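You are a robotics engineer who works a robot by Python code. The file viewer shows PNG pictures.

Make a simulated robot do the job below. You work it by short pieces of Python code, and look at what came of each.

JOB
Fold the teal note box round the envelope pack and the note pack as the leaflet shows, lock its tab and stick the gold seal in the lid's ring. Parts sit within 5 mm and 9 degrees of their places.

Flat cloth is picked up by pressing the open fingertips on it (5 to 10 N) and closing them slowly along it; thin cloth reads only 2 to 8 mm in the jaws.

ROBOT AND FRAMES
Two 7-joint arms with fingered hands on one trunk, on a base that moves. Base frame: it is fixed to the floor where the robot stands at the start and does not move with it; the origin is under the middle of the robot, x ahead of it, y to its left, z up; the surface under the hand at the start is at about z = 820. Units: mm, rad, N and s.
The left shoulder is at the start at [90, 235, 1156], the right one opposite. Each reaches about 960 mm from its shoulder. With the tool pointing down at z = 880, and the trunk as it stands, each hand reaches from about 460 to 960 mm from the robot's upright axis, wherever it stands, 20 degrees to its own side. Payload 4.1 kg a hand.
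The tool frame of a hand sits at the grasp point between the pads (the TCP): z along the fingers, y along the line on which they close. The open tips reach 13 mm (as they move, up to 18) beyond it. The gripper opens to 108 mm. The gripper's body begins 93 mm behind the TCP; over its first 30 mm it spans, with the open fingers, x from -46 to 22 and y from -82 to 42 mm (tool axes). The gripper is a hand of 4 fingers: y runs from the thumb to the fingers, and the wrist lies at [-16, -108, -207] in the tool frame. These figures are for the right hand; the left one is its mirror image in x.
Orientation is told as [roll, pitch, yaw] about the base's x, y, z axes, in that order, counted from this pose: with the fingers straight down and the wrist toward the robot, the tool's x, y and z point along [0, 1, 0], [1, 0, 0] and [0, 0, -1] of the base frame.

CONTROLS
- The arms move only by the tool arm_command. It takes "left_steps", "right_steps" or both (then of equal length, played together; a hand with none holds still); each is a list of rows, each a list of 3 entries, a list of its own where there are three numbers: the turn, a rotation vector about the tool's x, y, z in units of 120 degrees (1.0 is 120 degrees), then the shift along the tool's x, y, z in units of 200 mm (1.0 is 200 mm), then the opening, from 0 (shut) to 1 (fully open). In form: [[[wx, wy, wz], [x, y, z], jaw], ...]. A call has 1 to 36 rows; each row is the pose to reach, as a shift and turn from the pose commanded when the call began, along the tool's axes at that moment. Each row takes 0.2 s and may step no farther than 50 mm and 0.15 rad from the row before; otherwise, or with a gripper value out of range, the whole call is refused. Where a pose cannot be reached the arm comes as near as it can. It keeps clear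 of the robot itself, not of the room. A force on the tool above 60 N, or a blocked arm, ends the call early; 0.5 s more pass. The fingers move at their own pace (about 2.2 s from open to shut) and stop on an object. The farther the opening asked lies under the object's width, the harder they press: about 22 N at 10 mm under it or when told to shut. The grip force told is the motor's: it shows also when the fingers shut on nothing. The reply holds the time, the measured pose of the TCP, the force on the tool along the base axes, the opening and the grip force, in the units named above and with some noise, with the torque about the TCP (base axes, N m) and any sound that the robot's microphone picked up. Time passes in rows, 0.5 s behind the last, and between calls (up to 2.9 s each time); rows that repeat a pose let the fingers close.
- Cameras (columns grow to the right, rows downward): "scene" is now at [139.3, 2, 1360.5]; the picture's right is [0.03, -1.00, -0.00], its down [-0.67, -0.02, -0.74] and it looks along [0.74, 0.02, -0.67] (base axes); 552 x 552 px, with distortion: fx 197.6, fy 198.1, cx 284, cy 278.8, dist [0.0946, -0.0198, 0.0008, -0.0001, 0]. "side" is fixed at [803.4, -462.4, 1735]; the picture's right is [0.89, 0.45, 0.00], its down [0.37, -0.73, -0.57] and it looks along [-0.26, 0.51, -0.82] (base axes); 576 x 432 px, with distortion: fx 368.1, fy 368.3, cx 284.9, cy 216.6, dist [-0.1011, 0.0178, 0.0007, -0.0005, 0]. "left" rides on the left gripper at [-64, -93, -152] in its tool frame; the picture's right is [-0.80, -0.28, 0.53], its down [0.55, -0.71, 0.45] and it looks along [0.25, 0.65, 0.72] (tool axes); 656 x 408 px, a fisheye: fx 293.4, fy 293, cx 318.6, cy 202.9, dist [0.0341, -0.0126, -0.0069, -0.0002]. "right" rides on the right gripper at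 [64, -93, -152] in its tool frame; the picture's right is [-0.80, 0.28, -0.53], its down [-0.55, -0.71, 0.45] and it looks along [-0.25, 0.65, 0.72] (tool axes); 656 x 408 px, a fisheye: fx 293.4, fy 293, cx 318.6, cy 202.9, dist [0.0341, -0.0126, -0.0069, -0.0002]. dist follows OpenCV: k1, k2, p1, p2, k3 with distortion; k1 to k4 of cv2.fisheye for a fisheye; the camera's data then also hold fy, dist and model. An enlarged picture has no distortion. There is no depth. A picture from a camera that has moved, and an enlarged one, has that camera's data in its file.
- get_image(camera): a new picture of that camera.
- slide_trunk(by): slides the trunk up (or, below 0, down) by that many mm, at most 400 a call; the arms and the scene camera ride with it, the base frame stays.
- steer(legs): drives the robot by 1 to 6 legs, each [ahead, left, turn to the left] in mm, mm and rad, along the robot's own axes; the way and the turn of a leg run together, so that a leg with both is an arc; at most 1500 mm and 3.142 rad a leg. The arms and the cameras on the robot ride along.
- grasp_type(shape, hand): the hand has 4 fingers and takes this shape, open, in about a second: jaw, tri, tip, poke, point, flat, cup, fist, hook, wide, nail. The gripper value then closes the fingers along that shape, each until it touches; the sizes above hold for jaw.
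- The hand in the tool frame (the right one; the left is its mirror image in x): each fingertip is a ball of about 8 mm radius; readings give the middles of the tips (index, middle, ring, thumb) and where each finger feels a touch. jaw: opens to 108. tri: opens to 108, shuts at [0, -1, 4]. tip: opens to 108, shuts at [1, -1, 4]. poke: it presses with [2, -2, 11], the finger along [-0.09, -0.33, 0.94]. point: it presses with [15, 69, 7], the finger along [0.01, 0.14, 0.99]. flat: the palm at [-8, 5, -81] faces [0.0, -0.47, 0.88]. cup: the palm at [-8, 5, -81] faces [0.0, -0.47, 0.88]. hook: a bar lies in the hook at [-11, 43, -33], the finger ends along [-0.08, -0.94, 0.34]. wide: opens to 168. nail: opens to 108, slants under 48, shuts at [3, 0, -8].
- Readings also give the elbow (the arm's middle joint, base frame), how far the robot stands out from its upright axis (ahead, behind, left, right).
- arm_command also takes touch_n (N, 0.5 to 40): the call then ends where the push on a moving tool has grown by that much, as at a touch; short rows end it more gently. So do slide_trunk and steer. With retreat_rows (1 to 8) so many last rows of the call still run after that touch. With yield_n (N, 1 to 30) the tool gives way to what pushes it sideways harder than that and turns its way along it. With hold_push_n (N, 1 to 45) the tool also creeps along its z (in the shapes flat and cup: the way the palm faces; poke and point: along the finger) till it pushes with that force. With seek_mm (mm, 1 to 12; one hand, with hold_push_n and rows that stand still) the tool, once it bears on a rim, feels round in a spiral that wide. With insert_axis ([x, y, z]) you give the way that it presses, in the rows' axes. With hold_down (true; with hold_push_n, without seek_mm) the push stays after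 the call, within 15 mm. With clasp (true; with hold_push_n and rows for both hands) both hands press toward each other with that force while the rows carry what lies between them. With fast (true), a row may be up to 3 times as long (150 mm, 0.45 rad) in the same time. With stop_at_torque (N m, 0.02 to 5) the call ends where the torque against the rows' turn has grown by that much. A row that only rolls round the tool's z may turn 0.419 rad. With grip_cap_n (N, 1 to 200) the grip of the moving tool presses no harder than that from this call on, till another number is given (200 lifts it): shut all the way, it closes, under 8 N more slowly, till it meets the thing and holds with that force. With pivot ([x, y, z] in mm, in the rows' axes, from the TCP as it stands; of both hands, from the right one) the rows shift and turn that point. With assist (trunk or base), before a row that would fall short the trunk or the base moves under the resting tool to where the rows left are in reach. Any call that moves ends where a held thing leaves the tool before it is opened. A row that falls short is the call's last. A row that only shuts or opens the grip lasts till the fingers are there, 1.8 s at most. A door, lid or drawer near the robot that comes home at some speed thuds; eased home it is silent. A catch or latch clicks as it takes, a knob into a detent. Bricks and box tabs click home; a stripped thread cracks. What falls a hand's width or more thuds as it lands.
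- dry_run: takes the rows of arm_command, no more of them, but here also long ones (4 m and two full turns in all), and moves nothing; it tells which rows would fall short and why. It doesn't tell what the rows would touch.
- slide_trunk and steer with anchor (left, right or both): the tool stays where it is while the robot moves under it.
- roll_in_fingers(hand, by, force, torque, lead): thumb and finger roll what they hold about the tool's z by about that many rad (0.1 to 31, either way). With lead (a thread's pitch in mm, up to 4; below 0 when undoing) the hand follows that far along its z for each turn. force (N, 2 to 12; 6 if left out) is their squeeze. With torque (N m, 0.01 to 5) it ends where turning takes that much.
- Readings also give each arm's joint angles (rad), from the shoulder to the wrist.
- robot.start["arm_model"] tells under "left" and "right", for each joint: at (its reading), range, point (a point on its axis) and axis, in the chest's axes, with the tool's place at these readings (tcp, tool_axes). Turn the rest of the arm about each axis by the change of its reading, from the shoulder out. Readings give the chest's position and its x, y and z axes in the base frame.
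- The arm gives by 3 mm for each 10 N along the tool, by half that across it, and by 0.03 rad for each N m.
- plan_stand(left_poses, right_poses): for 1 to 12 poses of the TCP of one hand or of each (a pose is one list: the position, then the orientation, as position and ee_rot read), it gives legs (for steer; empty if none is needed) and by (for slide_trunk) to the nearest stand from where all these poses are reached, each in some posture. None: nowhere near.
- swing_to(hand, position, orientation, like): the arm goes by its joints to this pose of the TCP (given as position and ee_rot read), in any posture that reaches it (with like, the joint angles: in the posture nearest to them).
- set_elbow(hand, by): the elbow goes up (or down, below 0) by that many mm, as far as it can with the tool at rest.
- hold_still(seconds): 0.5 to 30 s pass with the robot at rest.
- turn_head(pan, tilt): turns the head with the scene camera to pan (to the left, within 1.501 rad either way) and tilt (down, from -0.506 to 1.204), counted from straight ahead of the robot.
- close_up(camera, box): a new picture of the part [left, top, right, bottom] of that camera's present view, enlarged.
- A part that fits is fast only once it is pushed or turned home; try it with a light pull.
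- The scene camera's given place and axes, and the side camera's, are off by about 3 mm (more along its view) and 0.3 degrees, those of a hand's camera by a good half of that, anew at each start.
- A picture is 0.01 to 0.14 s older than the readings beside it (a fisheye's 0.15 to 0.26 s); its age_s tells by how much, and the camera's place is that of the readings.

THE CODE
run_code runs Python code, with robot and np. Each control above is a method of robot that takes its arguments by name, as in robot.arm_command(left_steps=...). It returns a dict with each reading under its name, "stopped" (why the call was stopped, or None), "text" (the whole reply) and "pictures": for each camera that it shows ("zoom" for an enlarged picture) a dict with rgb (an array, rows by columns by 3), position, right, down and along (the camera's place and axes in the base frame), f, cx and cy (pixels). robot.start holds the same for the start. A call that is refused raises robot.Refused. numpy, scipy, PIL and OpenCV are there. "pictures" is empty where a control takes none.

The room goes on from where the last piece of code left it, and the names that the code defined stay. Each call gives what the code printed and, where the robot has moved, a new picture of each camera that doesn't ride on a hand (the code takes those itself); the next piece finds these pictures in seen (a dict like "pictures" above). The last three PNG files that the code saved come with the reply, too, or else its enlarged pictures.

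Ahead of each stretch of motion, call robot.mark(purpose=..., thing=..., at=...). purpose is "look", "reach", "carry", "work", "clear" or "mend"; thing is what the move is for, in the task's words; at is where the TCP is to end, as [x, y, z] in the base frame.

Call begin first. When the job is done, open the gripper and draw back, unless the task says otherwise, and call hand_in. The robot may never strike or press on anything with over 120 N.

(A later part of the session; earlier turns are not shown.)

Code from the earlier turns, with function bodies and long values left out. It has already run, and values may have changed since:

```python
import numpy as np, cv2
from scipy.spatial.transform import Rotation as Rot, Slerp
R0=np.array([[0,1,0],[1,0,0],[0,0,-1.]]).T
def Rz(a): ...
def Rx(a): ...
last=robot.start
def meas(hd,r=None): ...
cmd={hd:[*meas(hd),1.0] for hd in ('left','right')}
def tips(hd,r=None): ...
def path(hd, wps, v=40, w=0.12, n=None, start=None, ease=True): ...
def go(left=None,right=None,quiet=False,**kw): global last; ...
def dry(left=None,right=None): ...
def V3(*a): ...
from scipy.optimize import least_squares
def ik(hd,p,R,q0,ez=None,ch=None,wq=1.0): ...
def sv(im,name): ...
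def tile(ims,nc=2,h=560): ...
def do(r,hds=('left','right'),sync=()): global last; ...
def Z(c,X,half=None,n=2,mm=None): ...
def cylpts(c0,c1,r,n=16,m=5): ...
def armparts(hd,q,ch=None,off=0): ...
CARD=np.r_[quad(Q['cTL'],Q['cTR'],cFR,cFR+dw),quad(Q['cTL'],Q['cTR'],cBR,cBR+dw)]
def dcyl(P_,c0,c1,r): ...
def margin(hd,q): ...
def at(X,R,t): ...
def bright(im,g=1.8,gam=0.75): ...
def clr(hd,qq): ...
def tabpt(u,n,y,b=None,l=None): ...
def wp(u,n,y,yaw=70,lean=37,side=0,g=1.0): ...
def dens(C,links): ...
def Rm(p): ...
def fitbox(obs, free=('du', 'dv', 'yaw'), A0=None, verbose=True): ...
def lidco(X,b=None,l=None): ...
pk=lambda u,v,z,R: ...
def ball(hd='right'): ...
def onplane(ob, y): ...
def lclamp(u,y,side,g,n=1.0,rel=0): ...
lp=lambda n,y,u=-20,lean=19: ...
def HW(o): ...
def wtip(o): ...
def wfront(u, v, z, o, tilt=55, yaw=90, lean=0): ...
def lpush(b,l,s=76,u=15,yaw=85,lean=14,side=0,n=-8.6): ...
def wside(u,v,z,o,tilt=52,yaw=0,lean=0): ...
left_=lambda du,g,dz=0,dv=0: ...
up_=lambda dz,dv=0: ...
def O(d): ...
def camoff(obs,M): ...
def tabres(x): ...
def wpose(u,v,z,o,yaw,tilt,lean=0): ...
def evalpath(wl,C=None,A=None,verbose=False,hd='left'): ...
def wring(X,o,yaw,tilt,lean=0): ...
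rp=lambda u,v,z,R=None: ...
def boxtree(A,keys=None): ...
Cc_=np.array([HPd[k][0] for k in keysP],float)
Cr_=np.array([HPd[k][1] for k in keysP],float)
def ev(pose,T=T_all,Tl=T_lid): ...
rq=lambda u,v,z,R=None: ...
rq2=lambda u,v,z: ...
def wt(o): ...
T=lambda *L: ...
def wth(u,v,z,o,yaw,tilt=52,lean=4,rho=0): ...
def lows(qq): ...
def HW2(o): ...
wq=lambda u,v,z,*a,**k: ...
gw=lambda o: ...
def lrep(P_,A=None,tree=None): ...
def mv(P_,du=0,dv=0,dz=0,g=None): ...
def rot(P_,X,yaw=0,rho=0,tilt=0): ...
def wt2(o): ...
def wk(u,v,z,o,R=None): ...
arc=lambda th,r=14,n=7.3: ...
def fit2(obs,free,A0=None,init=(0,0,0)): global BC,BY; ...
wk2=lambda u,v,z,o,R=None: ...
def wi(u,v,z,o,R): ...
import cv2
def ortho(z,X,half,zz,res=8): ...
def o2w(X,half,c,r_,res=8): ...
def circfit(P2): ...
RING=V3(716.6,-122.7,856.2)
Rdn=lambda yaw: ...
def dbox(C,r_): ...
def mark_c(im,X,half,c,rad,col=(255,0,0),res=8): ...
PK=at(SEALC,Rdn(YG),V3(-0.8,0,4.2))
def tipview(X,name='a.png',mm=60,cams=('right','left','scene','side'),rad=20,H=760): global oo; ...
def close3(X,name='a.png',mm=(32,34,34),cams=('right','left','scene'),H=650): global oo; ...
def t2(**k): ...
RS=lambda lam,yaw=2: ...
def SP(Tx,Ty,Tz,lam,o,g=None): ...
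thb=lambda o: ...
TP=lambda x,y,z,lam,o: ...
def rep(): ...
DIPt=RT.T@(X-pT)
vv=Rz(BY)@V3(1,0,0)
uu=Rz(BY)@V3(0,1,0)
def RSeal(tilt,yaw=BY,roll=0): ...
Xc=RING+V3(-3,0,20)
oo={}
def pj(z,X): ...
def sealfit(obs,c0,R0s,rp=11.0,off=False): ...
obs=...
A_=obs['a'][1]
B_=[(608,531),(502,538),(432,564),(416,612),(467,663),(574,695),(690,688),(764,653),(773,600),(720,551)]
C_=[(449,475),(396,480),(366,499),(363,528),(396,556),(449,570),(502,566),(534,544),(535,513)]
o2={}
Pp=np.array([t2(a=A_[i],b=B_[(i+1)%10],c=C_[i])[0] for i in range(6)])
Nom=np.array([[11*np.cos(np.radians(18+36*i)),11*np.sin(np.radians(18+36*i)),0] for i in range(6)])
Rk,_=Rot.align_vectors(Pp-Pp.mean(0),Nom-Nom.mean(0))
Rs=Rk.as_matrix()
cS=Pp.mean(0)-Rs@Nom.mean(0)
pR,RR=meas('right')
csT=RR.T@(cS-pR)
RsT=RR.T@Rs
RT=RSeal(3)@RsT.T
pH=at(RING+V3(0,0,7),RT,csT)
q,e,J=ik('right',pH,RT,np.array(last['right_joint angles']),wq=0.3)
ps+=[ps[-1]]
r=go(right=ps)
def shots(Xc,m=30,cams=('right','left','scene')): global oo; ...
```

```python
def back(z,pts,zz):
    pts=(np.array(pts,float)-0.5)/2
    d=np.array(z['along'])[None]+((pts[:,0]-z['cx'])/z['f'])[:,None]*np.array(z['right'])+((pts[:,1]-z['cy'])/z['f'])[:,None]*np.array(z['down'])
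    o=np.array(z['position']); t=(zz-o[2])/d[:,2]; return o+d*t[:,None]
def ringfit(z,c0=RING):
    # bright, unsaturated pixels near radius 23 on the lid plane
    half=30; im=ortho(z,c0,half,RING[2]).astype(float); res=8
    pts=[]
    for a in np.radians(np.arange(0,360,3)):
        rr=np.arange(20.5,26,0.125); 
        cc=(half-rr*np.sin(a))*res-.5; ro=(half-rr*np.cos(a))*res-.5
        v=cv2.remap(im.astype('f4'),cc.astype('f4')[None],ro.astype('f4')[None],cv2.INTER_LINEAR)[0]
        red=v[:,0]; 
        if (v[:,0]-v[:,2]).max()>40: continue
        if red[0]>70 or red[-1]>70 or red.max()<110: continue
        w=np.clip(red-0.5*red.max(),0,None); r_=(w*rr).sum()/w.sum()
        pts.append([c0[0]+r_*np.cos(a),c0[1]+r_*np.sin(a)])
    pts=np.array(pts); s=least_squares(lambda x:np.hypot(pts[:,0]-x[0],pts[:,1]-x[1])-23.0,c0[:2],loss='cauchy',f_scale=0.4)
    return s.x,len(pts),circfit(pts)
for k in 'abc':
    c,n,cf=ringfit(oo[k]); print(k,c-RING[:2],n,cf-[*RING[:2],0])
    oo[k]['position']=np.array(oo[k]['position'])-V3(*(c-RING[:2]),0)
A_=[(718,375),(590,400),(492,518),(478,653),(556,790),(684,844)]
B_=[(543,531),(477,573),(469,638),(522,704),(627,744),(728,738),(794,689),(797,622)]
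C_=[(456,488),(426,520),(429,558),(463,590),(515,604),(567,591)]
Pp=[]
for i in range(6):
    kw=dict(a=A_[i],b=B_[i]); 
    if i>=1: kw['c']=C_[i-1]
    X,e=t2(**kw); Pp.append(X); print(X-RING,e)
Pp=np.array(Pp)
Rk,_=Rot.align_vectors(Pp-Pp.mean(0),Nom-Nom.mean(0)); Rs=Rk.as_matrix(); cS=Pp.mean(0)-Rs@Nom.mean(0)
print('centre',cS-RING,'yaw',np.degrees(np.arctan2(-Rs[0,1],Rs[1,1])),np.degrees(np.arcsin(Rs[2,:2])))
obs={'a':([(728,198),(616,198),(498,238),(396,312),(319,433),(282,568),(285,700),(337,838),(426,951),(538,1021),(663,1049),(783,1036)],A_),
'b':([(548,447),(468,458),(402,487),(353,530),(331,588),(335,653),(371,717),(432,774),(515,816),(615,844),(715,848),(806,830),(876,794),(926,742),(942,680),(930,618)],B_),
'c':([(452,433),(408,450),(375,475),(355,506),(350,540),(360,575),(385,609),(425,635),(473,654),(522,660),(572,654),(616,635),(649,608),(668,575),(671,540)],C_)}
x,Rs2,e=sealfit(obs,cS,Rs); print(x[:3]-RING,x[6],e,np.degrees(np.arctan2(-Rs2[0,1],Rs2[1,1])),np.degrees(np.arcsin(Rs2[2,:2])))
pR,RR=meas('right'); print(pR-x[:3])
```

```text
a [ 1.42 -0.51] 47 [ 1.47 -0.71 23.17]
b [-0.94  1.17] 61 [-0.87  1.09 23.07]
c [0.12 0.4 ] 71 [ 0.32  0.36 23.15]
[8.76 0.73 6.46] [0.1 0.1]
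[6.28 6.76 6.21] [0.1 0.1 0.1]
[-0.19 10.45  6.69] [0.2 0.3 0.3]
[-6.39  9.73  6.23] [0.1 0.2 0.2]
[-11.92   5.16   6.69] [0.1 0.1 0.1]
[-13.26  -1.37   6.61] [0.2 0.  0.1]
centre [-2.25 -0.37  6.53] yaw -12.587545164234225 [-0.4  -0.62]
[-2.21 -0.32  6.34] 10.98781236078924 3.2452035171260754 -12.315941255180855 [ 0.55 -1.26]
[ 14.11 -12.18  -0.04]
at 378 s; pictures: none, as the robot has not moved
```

```python
print(np.c_[Cc_,Cr_].round(0)); print(PK, CARD.shape if hasattr(CARD,'shape') else CARD)
qR=np.array(last['right_joint angles']); qL=np.array(last['left_joint angles'])
print({k:[np.round(a) for a in v] for k,v in armparts('right',qR).items()})
```

```text
[[   2.    0.    3.    7.]
 [   3.    4.   -5.    7.]
 [   4.    8.  -11.    8.]
 [   5.   14.  -24.    8.]
 [   6.   19.  -37.   10.]
 [   8.   25.  -60.   10.]
 [   9.   30.  -86.   12.]
 [ -10.    5.  -30.    8.]
 [ -12.   34.  -36.   10.]
 [ -10.   -4.  -50.    8.]
 [ -32.   28.  -44.   10.]
 [ -29.    3.  -42.    9.]
 [ -34.   26.  -88.   14.]
 [   2.  -23.  -28.   10.]
 [  -1.  -38.  -42.    9.]
 [  -4.  -54.  -55.   15.]
 [  -6.  -60.  -80.   20.]
 [ -14.  -20. -105.   38.]
 [  64.  -93. -152.   24.]
 [ -13.   32.  -88.   14.]
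 [ -32.   28.  -55.   11.]
 [ -33.   27.  -66.   11.]
 [ -34.   26.  -77.   11.]
 [ -12.   34.  -49.   11.]
 [ -12.   33.  -62.   11.]
 [ -13.   32.  -75.   11.]
 [   7.   22.  -49.   10.]
 [   8.   24.  -62.   10.]
 [   8.   27.  -74.   10.]
 [   4.   11.  -18.    8.]
 [   5.   14.  -24.    8.]
 [   6.   16.  -30.    8.]
 [   2.    2.   -1.    8.]
 [   3.    4.   -4.    8.]
 [   3.    6.   -8.    8.]
 [ -10.   12.  -32.    8.]
 [ -11.   19.  -33.    8.]
 [ -12.   27.  -35.    8.]
 [ -30.    9.  -42.    8.]
 [ -30.   16.  -43.    8.]
 [ -31.   22.  -44.    8.]
 [   0.  -31.  -35.   10.]
 [  -1.  -38.  -42.   10.]
 [  -2.  -46.  -48.   10.]]
[ 667.22 -320.6   835.8 ] (1800, 3)
{'house': [array([ 687., -143., 1104.]), array([ 612., -156., 1068.]), np.int64(43)], 'fend': [array([ 610., -157., 1067.]), array([ 561., -166., 1043.]), np.int64(38)], 'fore': [array([ 591., -160., 1057.]), array([ 572., -376., 1123.]), np.int64(36)], 'elbow': [array([ 594., -371., 1134.]), array([ 563., -470., 1172.]), np.int64(50)], 'flange': [array([ 674., -153., 1037.]), array([ 688., -155., 1010.]), np.int64(38)], 'palm': [array([ 685., -152., 1012.]), array([ 741., -161.,  956.]), np.int64(34)], 'cam': [array([ 670.,  -64., 1053.]), array([ 678.,  -70., 1036.]), np.int64(19)]}
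at 378 s; pictures: none, as the robot has not moved
```

```python
PKR=V3(2,-2,11); PKL=V3(-2,-2,11); BL=V3(-2,0,3); FDL=V3(0.09,-0.33,0.94)
MX=V3(-1,1,1)
pR,RR=meas('right'); pRf=pR+V3(2.2,0.3,-5)
# right hand in nail shape (shut and opened by 20 mm), coarse
NC=np.array([[3.5,4,-6,8],[7,14,-10,8],[10,22,-13,10],[10,30,-28,9],[10,38,-42,11],[9,34,-65,11],[9,30,-86,13],[2.5,-4,-8,8],[-2,-18,-14,9],[2,-30,-20,11],[-10,-30,-20,11],[-4,-42,-38,12],[-4,-54,-55,16],[-6,-60,-80,21],[-14,-20,-105,38],[2,-42,-16,11],[2,-52,-36,12]])
rp=armparts('right',qR); rpts=np.concatenate([cylpts(*v) for v in rp.values()])+V3(2.2,0.3,-5)
RC=pRf+NC[:,:3]@RR.T
def RL(yaw,lean,side): return Rz(yaw)@Rx(-side)@R0@Rx(-lean)
print(RL(0,0,33)[:,2])
res=[]
Xp=RING+11*uu-1*vv+V3(0,0,8.5)
for yaw in (-60,-45,-30,-15,0,15):
  for lean in (0,15,30):
    for side in (20,30,40,50):
        R=RL(yaw,lean,side); p=at(Xp,R,BL)
        q,e,J=ik('left',p,R,qL,wq=0.3)
        if e>1: continue
        LC=p+(Cc_*MX)@R.T
        d1=(np.linalg.norm(LC[:,None]-RC[None],axis=2)-Cr_[:,None]-NC[None,:,3]); far=np.linalg.norm(Cc_,axis=1)>25
        d2=(np.linalg.norm(LC[:,None]-rpts[None],axis=2)-Cr_[:,None]).min()
        lp=armparts('left',q); d3=min(dcyl(rpts,*v) for v in lp.values())
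        low=(LC[far,2]-Cr_[far]).min()-RING[2]
        res.append((yaw,lean,side,round(np.degrees(np.arccos(-(R@FDL)[2]))),round(d1[~far].min()),round(d1[far].min()),round(d2),round(d3),round(low),clr('left',q),round(margin('left',q),2) if np.isscalar(margin('left',q)) else 0,np.round(q,2).tolist()))
for a in res:
    if min(a[5:8])>12 and a[9][0]>15 and a[9][1]>15: print(a)
```

```text
[ 0.   -0.54 -0.84]
(-45, 30, 30, 27, 7, 14, 37, 64, 11, (18, 40, 184), np.float64(0.74), [1.01, 0.8, -1.4, 1.77, 0.01, -0.14, 1.77])
(-30, 15, 30, 25, 7, 15, 31, 43, 19, (49, 84, 182), np.float64(0.65), [1.28, 0.82, -1.65, 1.86, 0.23, -0.36, 1.91])
(-30, 15, 40, 35, 8, 18, 39, 46, 13, (23, 64, 174), np.float64(0.7), [1.18, 0.82, -1.56, 1.81, 0.25, -0.22, 1.94])
(-30, 30, 30, 27, 7, 14, 40, 58, 11, (62, 39, 209), np.float64(0.64), [0.99, 0.78, -1.43, 1.88, -0.23, -0.5, 2.06])
(-30, 30, 40, 36, 8, 18, 46, 72, 7, (52, 24, 203), np.float64(0.67), [0.87, 0.76, -1.29, 1.84, -0.18, -0.39, 2.06])
(-15, 15, 40, 35, 8, 14, 44, 51, 13, (71, 62, 200), np.float64(0.59), [1.09, 0.8, -1.49, 1.92, 0.06, -0.58, 2.16])
(-15, 15, 50, 45, 8, 17, 51, 58, 4, (45, 38, 197), np.float64(0.64), [0.94, 0.78, -1.35, 1.88, 0.03, -0.44, 2.18])
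(0, 0, 50, 48, 8, 15, 24, 30, 3, (54, 64, 193), np.float64(0.59), [1.07, 0.8, -1.45, 1.92, 0.23, -0.53, 2.25])
at 378 s; pictures: none, as the robot has not moved
```

```python
p0=cmd['right'][0].copy(); R_=cmd['right'][1]
ps=[(p0+V3(*d),R_,0) for d in [(1.3,0.2,-0.5),(2.4,0.3,-1.5),(2.5,0.3,-2.5),(2.5,0.3,-3.5),(2.5,0.3,-4.3),(2.5,0.3,-5)]]
robot.mark(purpose='carry',thing='gold seal',at=ps[-1][0].round(1).tolist())
r=go(right=ps,touch_n=2); print(r['stopped'])
shots(RING+V3(0,0,3))
```

```text
t 379.2 stopped: None
right p [731.2, -135.9, 859.2] rpy [  4.7  10.8 -15.8] F [0.4, -0.3, 0.4] open 0.0 grip 10.4 elb [563.5, -471.9, 1168.7]
   tips [[3.5, 3.9, -6.4], [-9.2, -4.7, -56.2], [-26.5, -7.1, -63.7], [2.5, -3.7, -8.5]] err [-0.1 -0.3 -0.5] 0.49 q [1.478, 0.82, -1.614, 2.009, 1.005, -1.319, 2.028]
  > right joints allow a turn about the tool's z of: [2.094, -1.222]
None
at 379 s; pictures: scene, side, a.png, b.png, c.png
```

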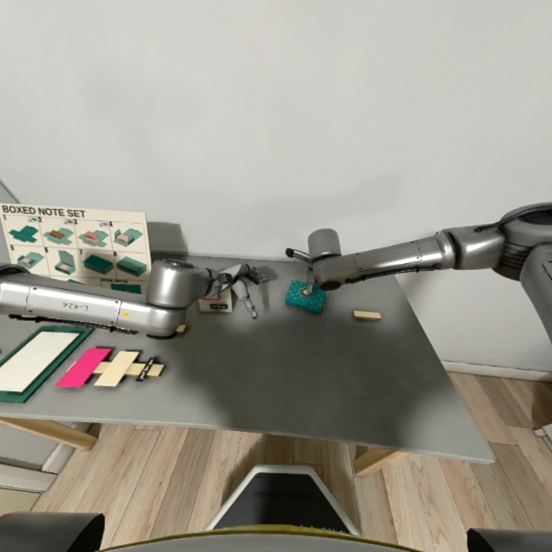

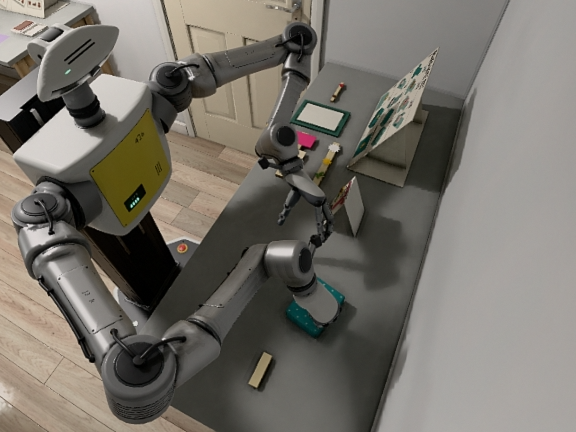

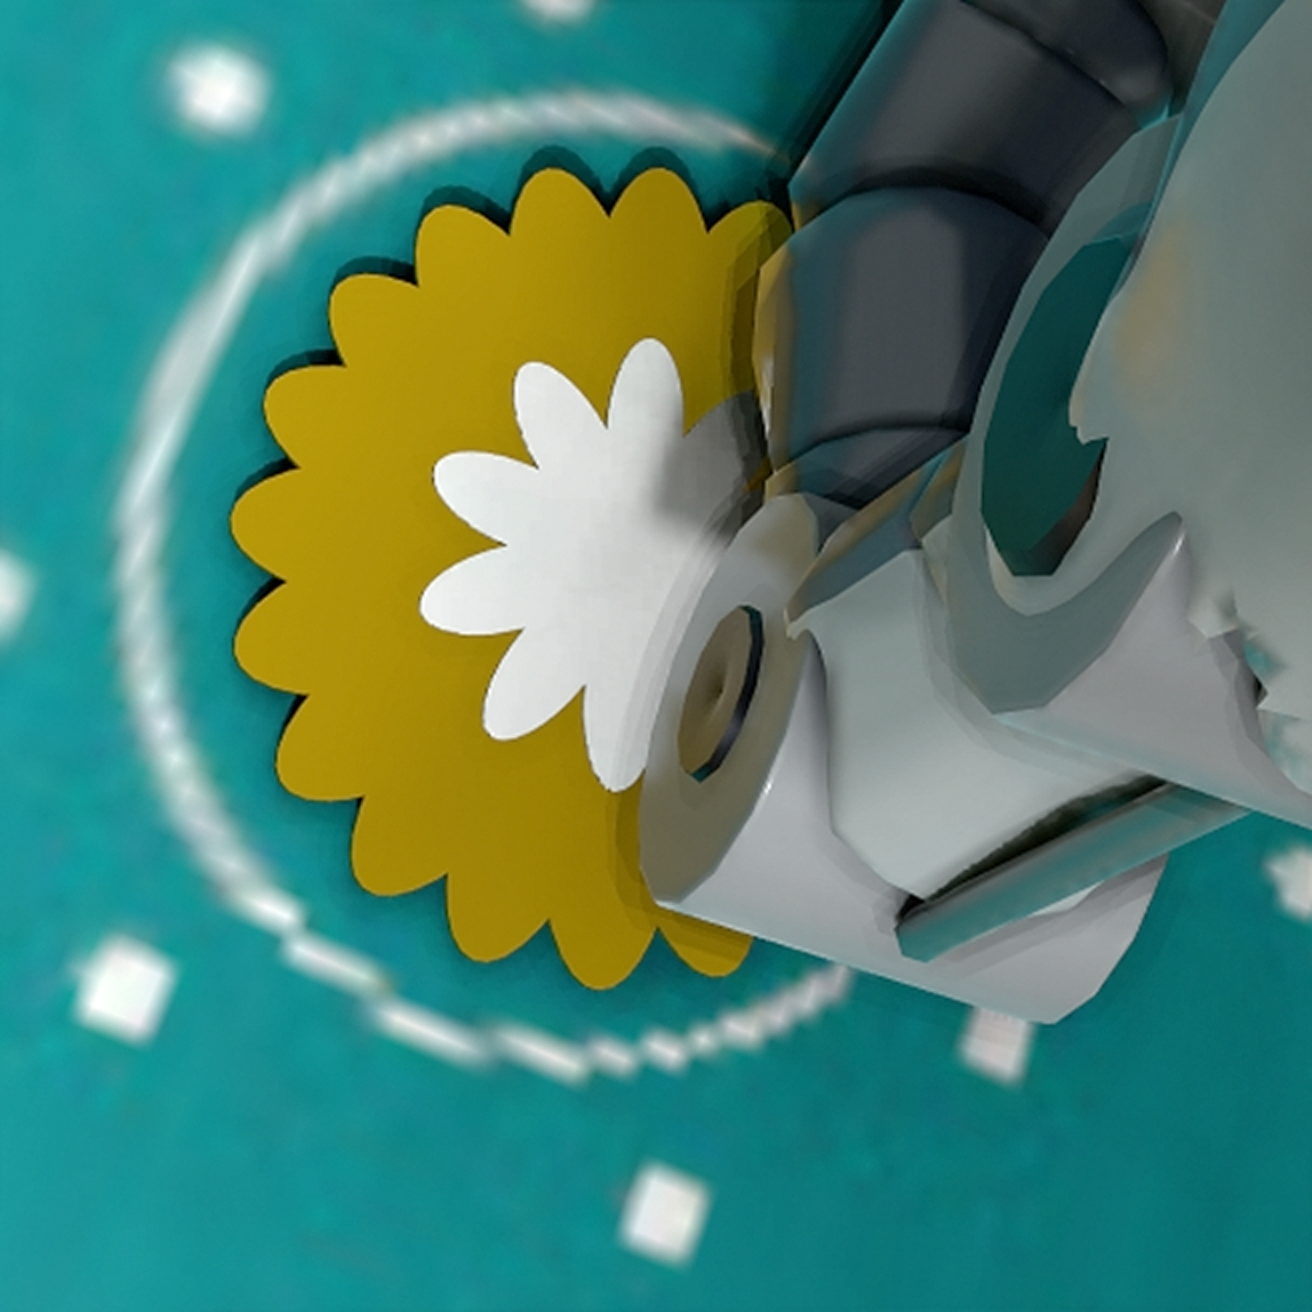

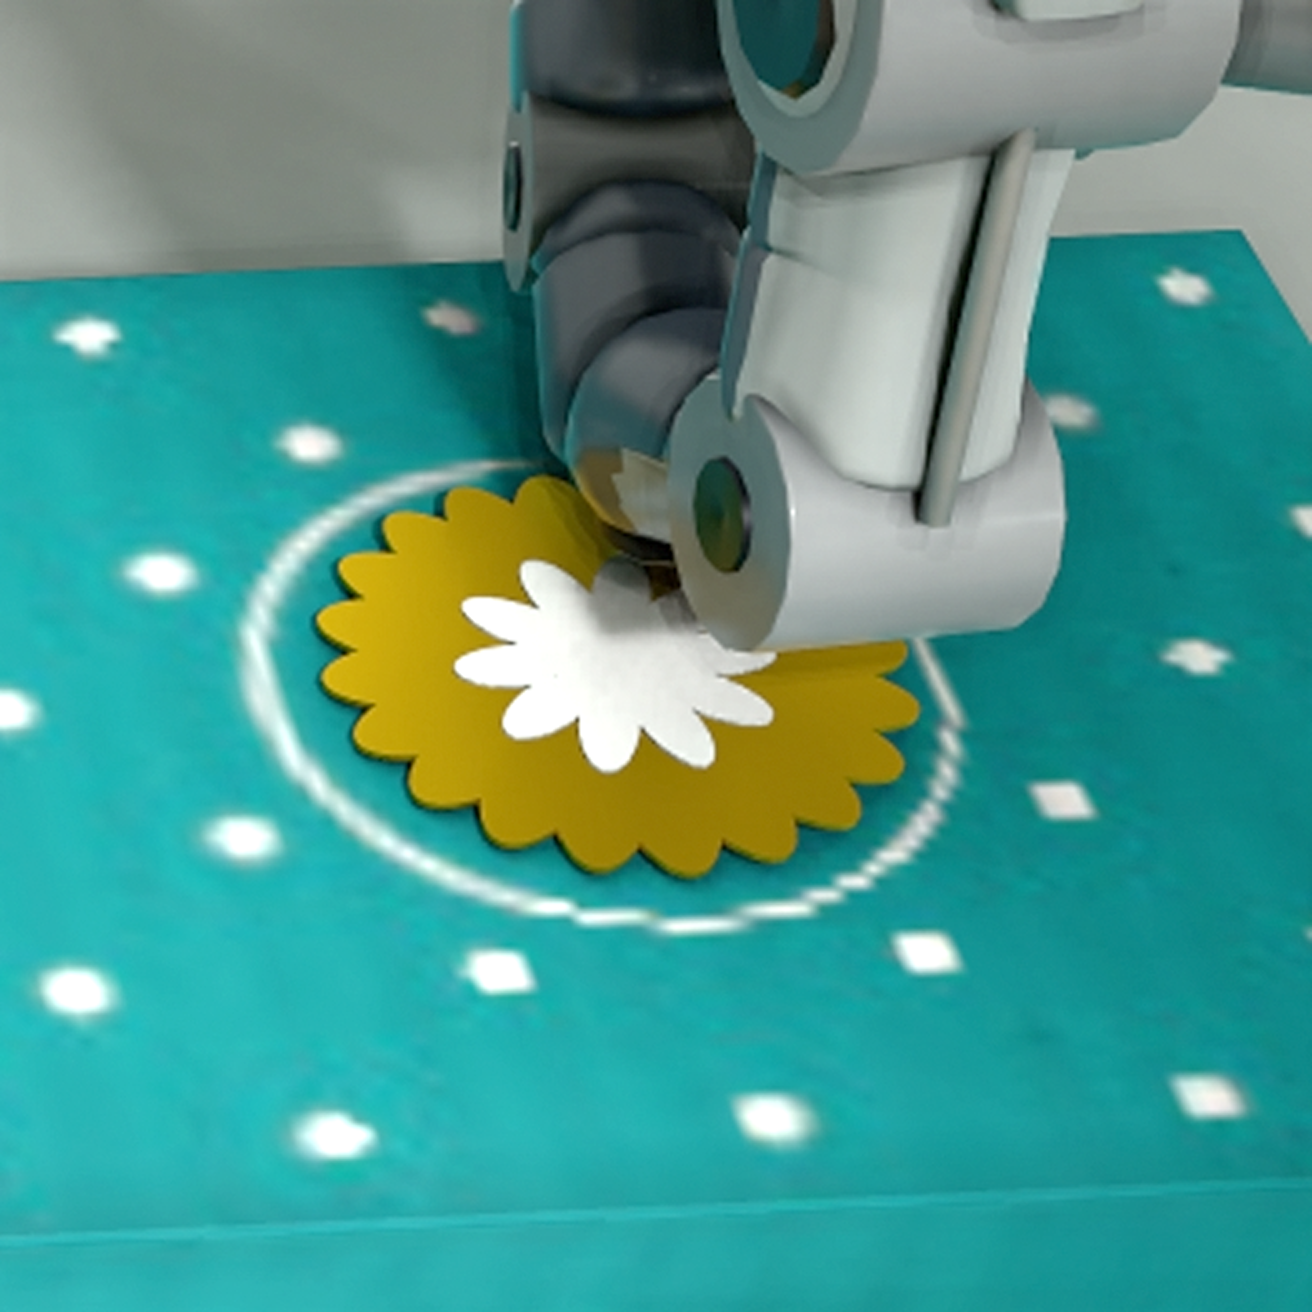

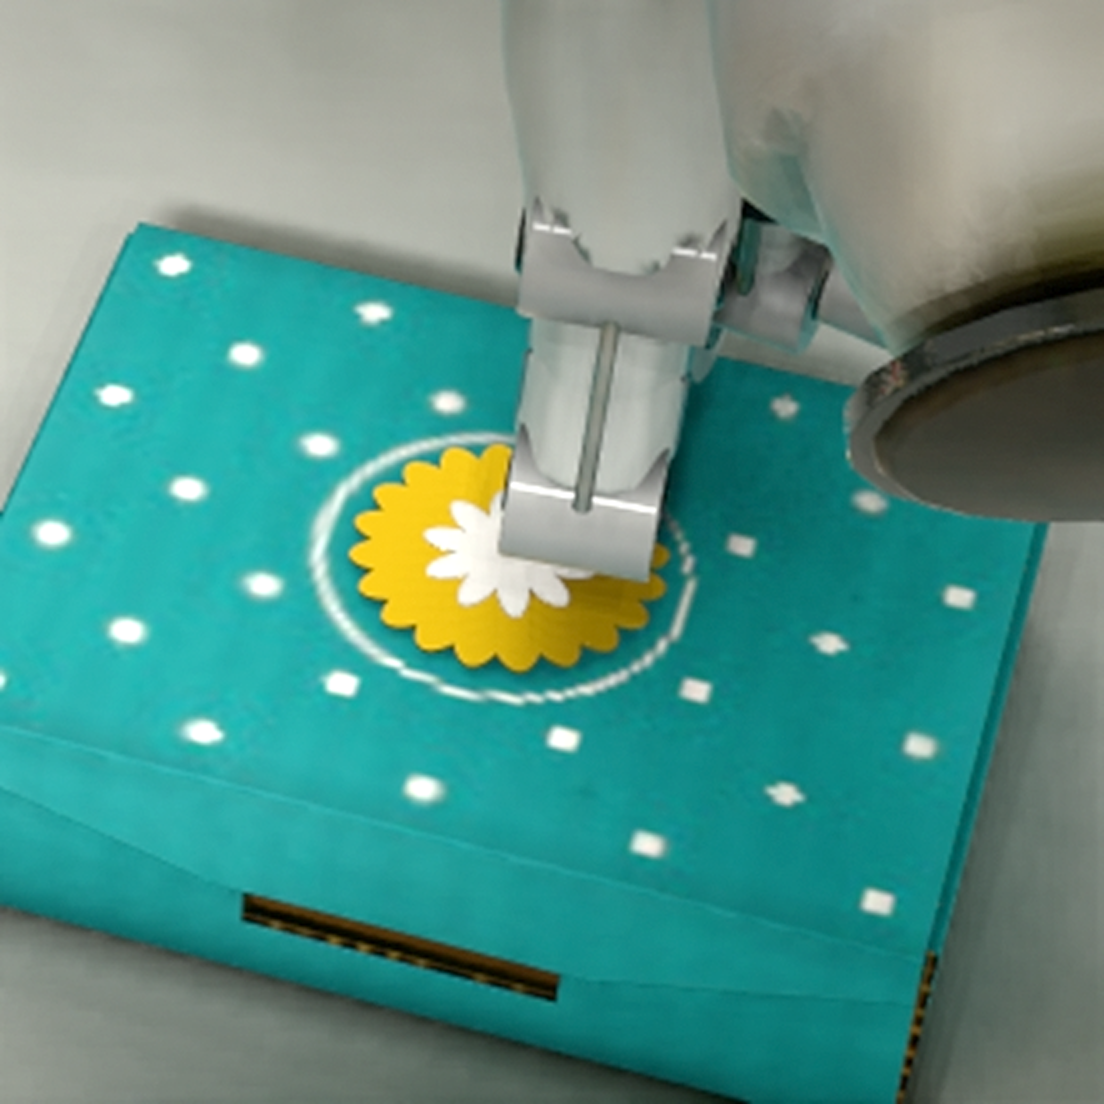

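```python
pR,RR=meas('right'); qR=np.array(last['right_joint angles']); qL=np.array(last['left_joint angles'])
rp=armparts('right',qR); rpts=np.concatenate([cylpts(*v) for v in rp.values()]); RC=pR+NC[:,:3]@RR.T
RLp=RL(-29,15,31)
Xp=RING+10*uu-1*vv+V3(0,0,9)
pLp=at(Xp,RLp,BL); print(pLp)
pA=pLp+V3(0,0,9)
cmdL=[cmd['left'][0],cmd['left'][1],1.0]
sl=Slerp([0,1],Rot.from_matrix([cmdL[1],RLp]))
wpsL=[(pLp+V3(-22,38,42),sl(0.85).as_matrix(),1.0),(pLp+V3(-2,5,18),RLp,1.0),(pA,RLp,1.0)]
psL=path('left',wpsL,v=22,w=0.08,start=cmdL)
q=qL
for p,R,g in psL:
    q,e,J=ik('left',p,R,q,wq=0.3); LC=p+(Cc_*MX)@R.T
    d1=(np.linalg.norm(LC[:,None]-RC[None],axis=2)-Cr_[:,None]-NC[None,:,3]).min(); d2=(np.linalg.norm(LC[:,None]-rpts[None],axis=2)-Cr_[:,None]).min()
    d3=min(dcyl(rpts,*v) for v in armparts('left',q).values())
    print(p.round(),round(e,1),round(d1),round(d2),round(d3),round((LC[:,2]-Cr_).min()-RING[2]),clr('left',q),q.round(2))
dry(left=psL)
```

```text
[ 718.58 -109.53  866.65]
[616.   7. 935.] 0.0 128 90 105 70 (76, 157, 304) [ 1.26  1.21 -1.6   2.44  0.29 -0.82  2.18]
[628.  -2. 934.] 0.0 115 78 92 70 (68, 156, 291) [ 1.27  1.19 -1.6   2.39  0.29 -0.78  2.15]
[644. -15. 931.] 0.0 98 63 74 67 (63, 153, 272) [ 1.28  1.14 -1.6   2.32  0.3  -0.71  2.11]
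[658. -28. 927.] 0.0 81 51 59 63 (66, 148, 254) [ 1.29  1.1  -1.6   2.25  0.3  -0.65  2.06]
[672. -42. 922.] 0.0 64 40 46 57 (70, 143, 238) [ 1.3   1.06 -1.61  2.18  0.3  -0.58  2.02]
[684. -56. 916.] 0.0 47 37 36 51 (67, 136, 223) [ 1.3   1.01 -1.62  2.12  0.29 -0.52  1.98]
[695. -70. 909.] 0.0 33 32 31 45 (65, 128, 209) [ 1.31  0.97 -1.62  2.05  0.29 -0.45  1.94]
[706. -85. 901.] 0.0 21 28 29 37 (66, 118, 197) [ 1.31  0.92 -1.63  1.99  0.29 -0.42  1.92]
[ 714. -100.  890.] 0.0 9 32 31 25 (59, 106, 187) [ 1.3   0.87 -1.63  1.93  0.28 -0.39  1.91]
[ 718. -108.  880.] 0.0 3 28 35 15 (55, 96, 183) [ 1.28  0.84 -1.62  1.89  0.27 -0.38  1.9 ]
[ 719. -110.  876.] 0.0 4 28 38 11 (54, 92, 183) [ 1.27  0.83 -1.62  1.88  0.26 -0.38  1.9 ]
every row is in reach
left fingertips at the last pose, as now bent (base frame): [[769.0, -141.0, 892.0], [778.0, -127.0, 882.0], [785.0, -112.0, 876.0], [664.0, -83.0, 857.0]]
at 379 s; pictures: scene, side
```

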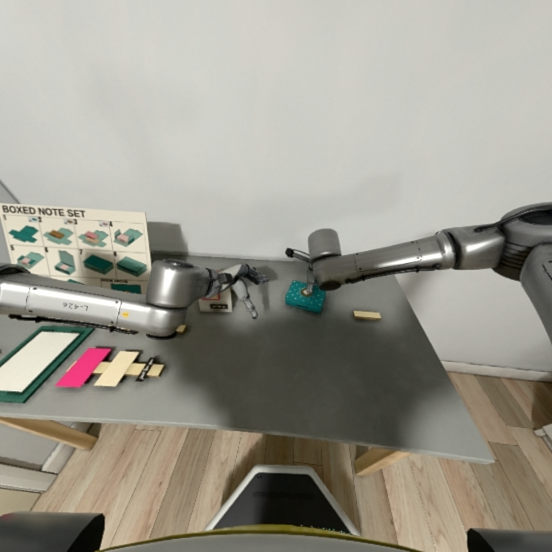

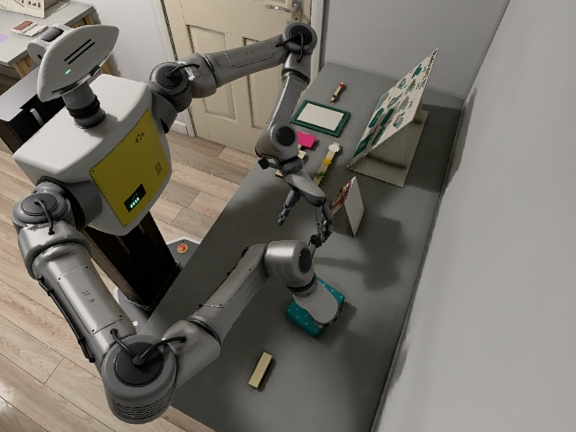

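```python
Xp=RING+11*uu+0*vv+V3(0,0,9); pLp=at(Xp,RLp,BL); pA=pLp+V3(1,4,8)
robot.mark(purpose='reach',thing='gold seal',at=pA.round(1).tolist())
r=do(robot.grasp_type(shape='poke',hand='left'),('left',)); cmd['left'][2]=1.0
wpsL=[(pLp+V3(-20,44,40),sl(0.85).as_matrix(),1.0),(pLp+V3(0,13,17),RLp,1.0),(pA,RLp,1.0)]
psL=path('left',wpsL,v=22,w=0.08); psL+=[psL[-1]]
r=go(left=psL); print(r['stopped'],pA,tips('left')[0]-RING)
close3(RING+V3(0,0,8),'a.png',mm=(40,40,45,55),cams=('right','left','scene','side'))
```

```text
t 380.8 stopped: None
left p [610.3, 10.6, 935.9] rpy [-33.8  -4.2   1.8] F [0.7, 0.4, 0.3] open 0.1 grip 0.1 elb [373.8, 450.4, 1158.9]
   tips [[-1.6, 4.4, 5.0], [10.5, -4.3, -47.8], [26.8, -7.7, -56.6], [-6.1, -2.2, -41.2]] err [-1.7  0.6  0.9] 0.3 q [1.255, 1.236, -1.595, 2.466, 0.279, -0.836, 2.192]
t 383.2 stopped: None
left p [719.7, -105.8, 876.9] rpy [-31.9 -12.7 -21.6] F [0.5, 0.9, 0.0] open 0.1 grip 0.1 elb [472.8, 351.7, 1101.6]
   tips [[-1.6, 0.4, 3.3], [9.1, -3.5, -51.2], [27.8, -8.2, -58.6], [-5.9, -4.5, -44.2]] err [-1.1 -1.   2.2] 0.49 q [1.262, 0.84, -1.613, 1.894, 0.264, -0.37, 1.876]
  > left joints allow a turn about the tool's z of: [4.189, -0.698]
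None [ 720.76 -104.76  874.65] [ 2.72 13.71 18.88]
at 383 s; pictures: scene, side, a.png
```

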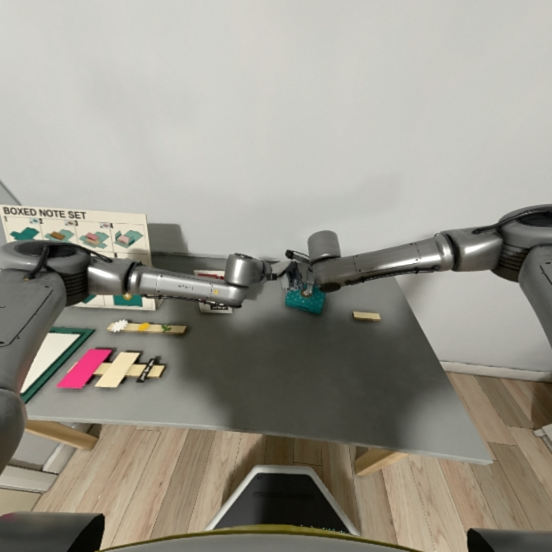

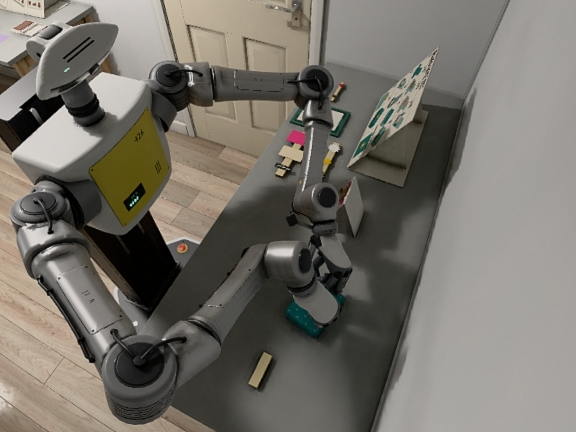

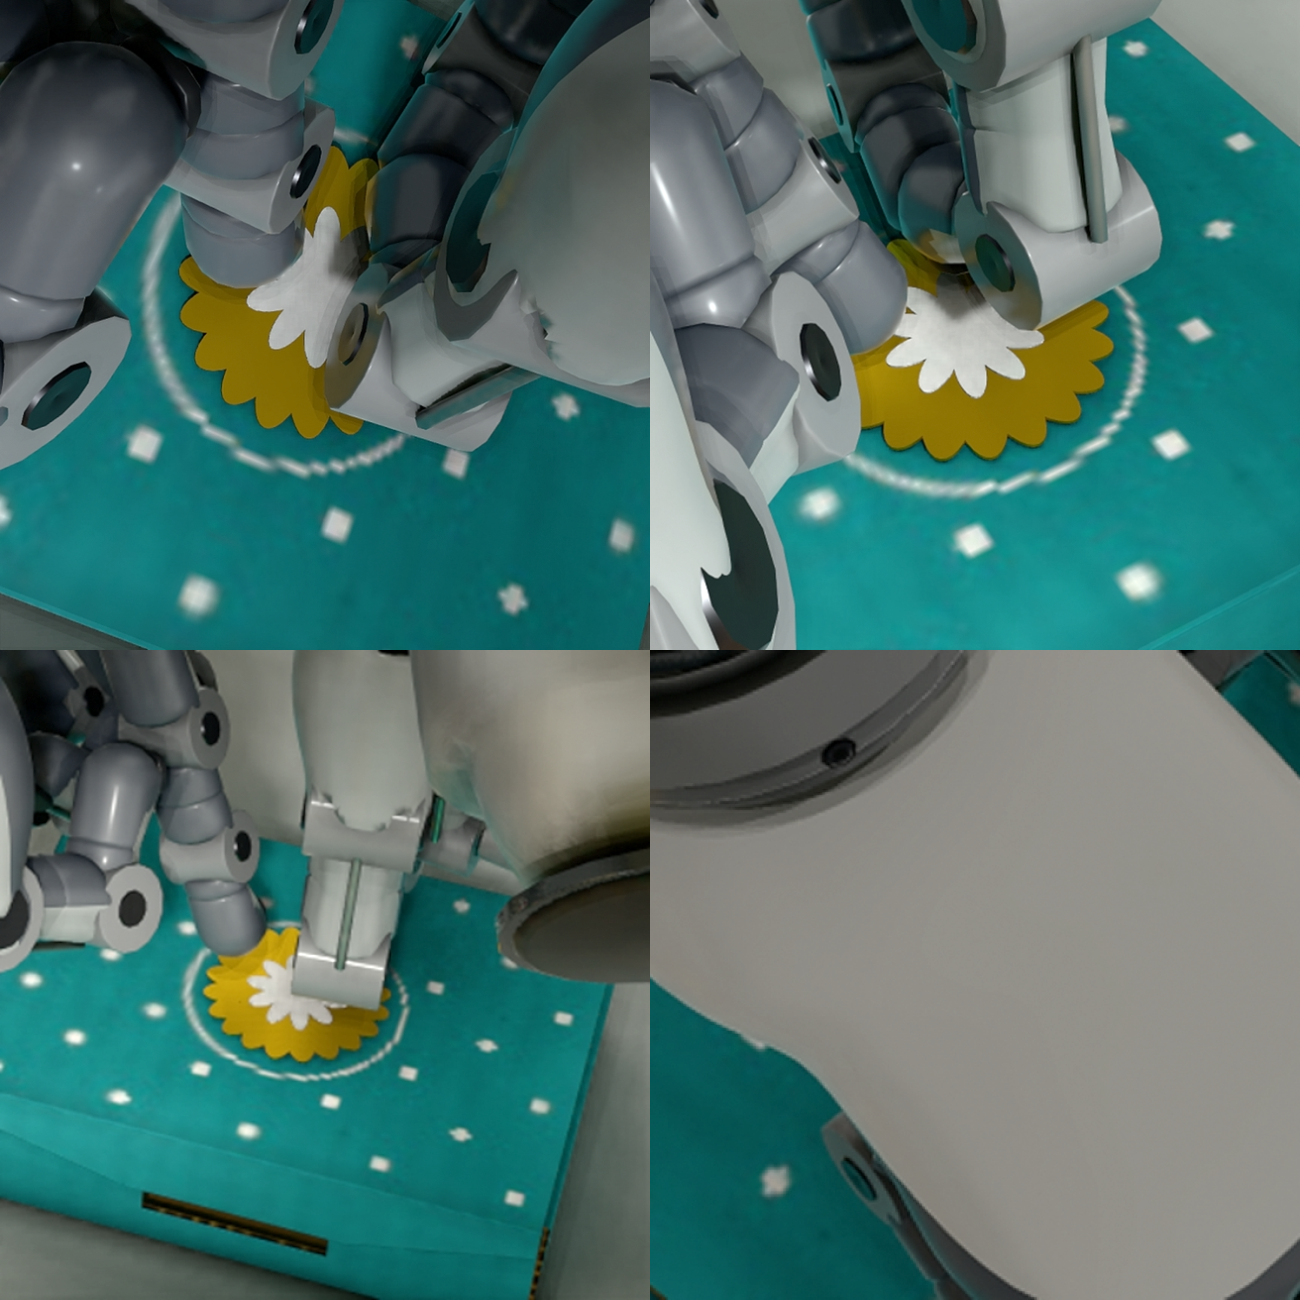

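```python
p0=cmd['left'][0].copy(); R_=cmd['left'][1]
ds=[(-0.3,-1.3,-2.5),(-0.6,-2.4,-5),(-0.7,-2.7,-7)]+[(-0.7,-2.7,-7-1.0*i) for i in range(1,11)]
ps=[(p0+V3(*d),R_,1.0) for d in ds]
robot.mark(purpose='work',thing='gold seal',at=(p0+V3(-0.7,-2.7,-10)).round(1).tolist())
r=go(left=ps,touch_n=4); print(r['stopped'],tips('left')[0]-RING, r['right_ft_force'], r.get('left_touch'))
close3(RING+V3(0,0,4),'a.png',mm=(34,34,36),cams=('right','left','scene'))
```

```text
t 385.4 stopped: stopped in row 8 (left hand): the force on the tool changed by as much as was asked; the commanded pose now lies on the row's line, as far along as the tool got
left p [718.9, -105.4, 867.9] rpy [-32.  -12.8 -21.5] F [-0.2, -0.2, 0.9] open 0.1 grip 0.2 elb [473.2, 349.0, 1088.0]
   tips [[-1.6, 0.4, 3.3], [9.1, -3.5, -51.2], [27.8, -8.2, -58.6], [-5.9, -4.5, -44.2]] err [0. 0. 0.] 0.0 q [1.234, 0.826, -1.602, 1.883, 0.246, -0.377, 1.871]
  > left joints allow a turn about the tool's z of: [4.014, -0.698]
  > stopped in row 8 (left hand): the force on the tool changed by as much as was asked; the commanded pose now lies on the row's line, as far along as the tool got
stopped in row 8 (left hand): the force on the tool changed by as much as was asked; the commanded pose now lies on the row's line, as far along as the tool got [ 1.93 14.11  9.89] [0.3, 0.3, -0.1] None
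at 385 s; pictures: scene, side, a.png
```

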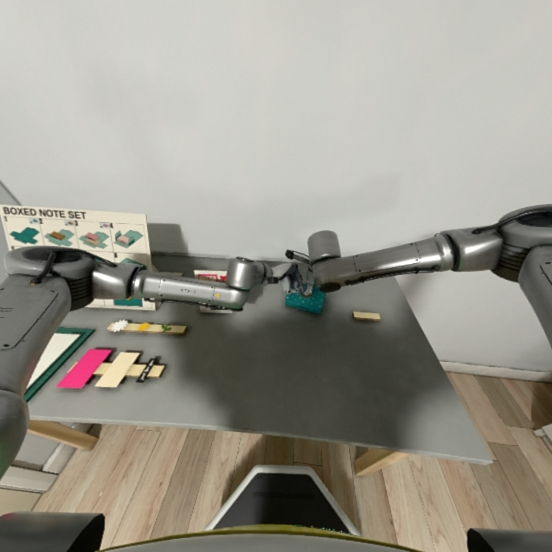

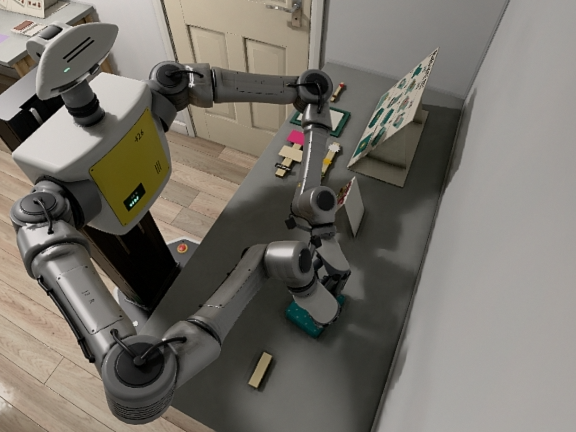

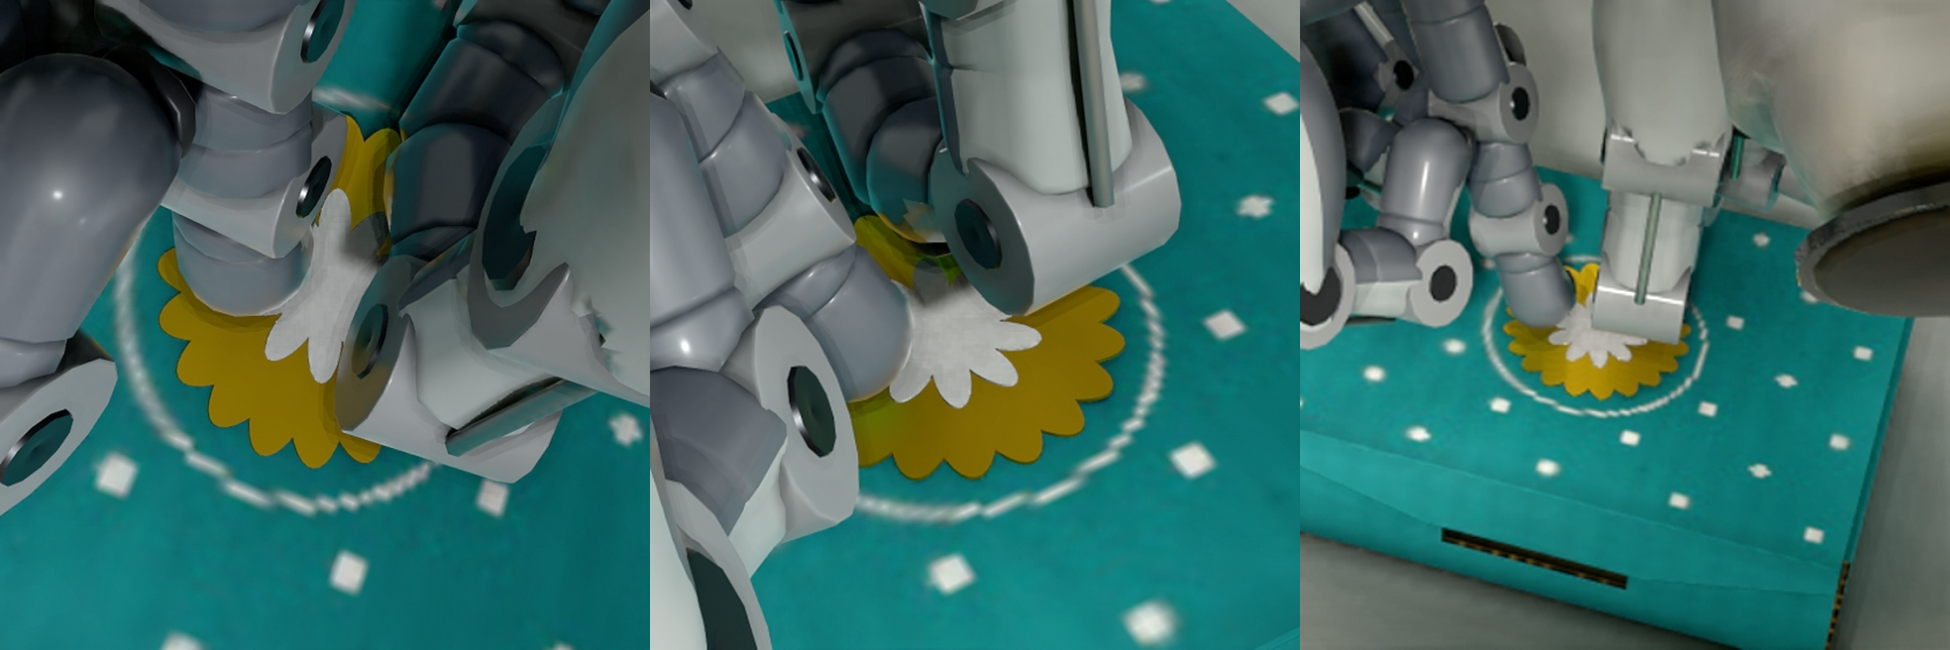

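```python
p0,R_=cmd['left'][0].copy(),cmd['left'][1]
robot.mark(purpose='work',thing='gold seal',at=p0.round(1).tolist())
r=go(left=[(p0,R_,1.0)]*5,hold_push_n=6,hold_down=True,insert_axis=(R_.T@V3(0,0,-1)).round(3).tolist()); print(r['stopped'],tips('left')[0]-RING, r['right_ft_force'], r.get('left_touch'))
close3(RING+V3(0,0,4),'a.png',mm=(34,34,36),cams=('right','left','scene'))
```

```text
t 386.9 stopped: None
left p [719.2, -107.2, 865.9] rpy [-32.  -12.9 -21.7] F [0.9, 0.1, 6.1] open 0.1 grip 0.1 elb [473.9, 351.1, 1086.7]
   tips [[-1.6, -0.2, 3.1], [9.1, -3.5, -51.2], [27.8, -8.2, -58.6], [-5.9, -4.5, -44.2]] err [0. 0. 0.] 0.0 q [1.227, 0.824, -1.597, 1.878, 0.243, -0.374, 1.869]
  > left_mean force: [0.25, -0.08, 5.0]
  > left_still pressing with: 6
  > left_touch: [[3.5, 2.9, 11.3], -, -, -]
  > right_mean force: [0.23, 0.13, -1.19]
  > left joints allow a turn about the tool's z of: [4.014, -0.698]
None [ 1.68 12.64  7.92] [0.7, -0.5, -1.6] [[3.5, 2.9, 11.3], None, None, None]
at 387 s; pictures: scene, side, a.png
```

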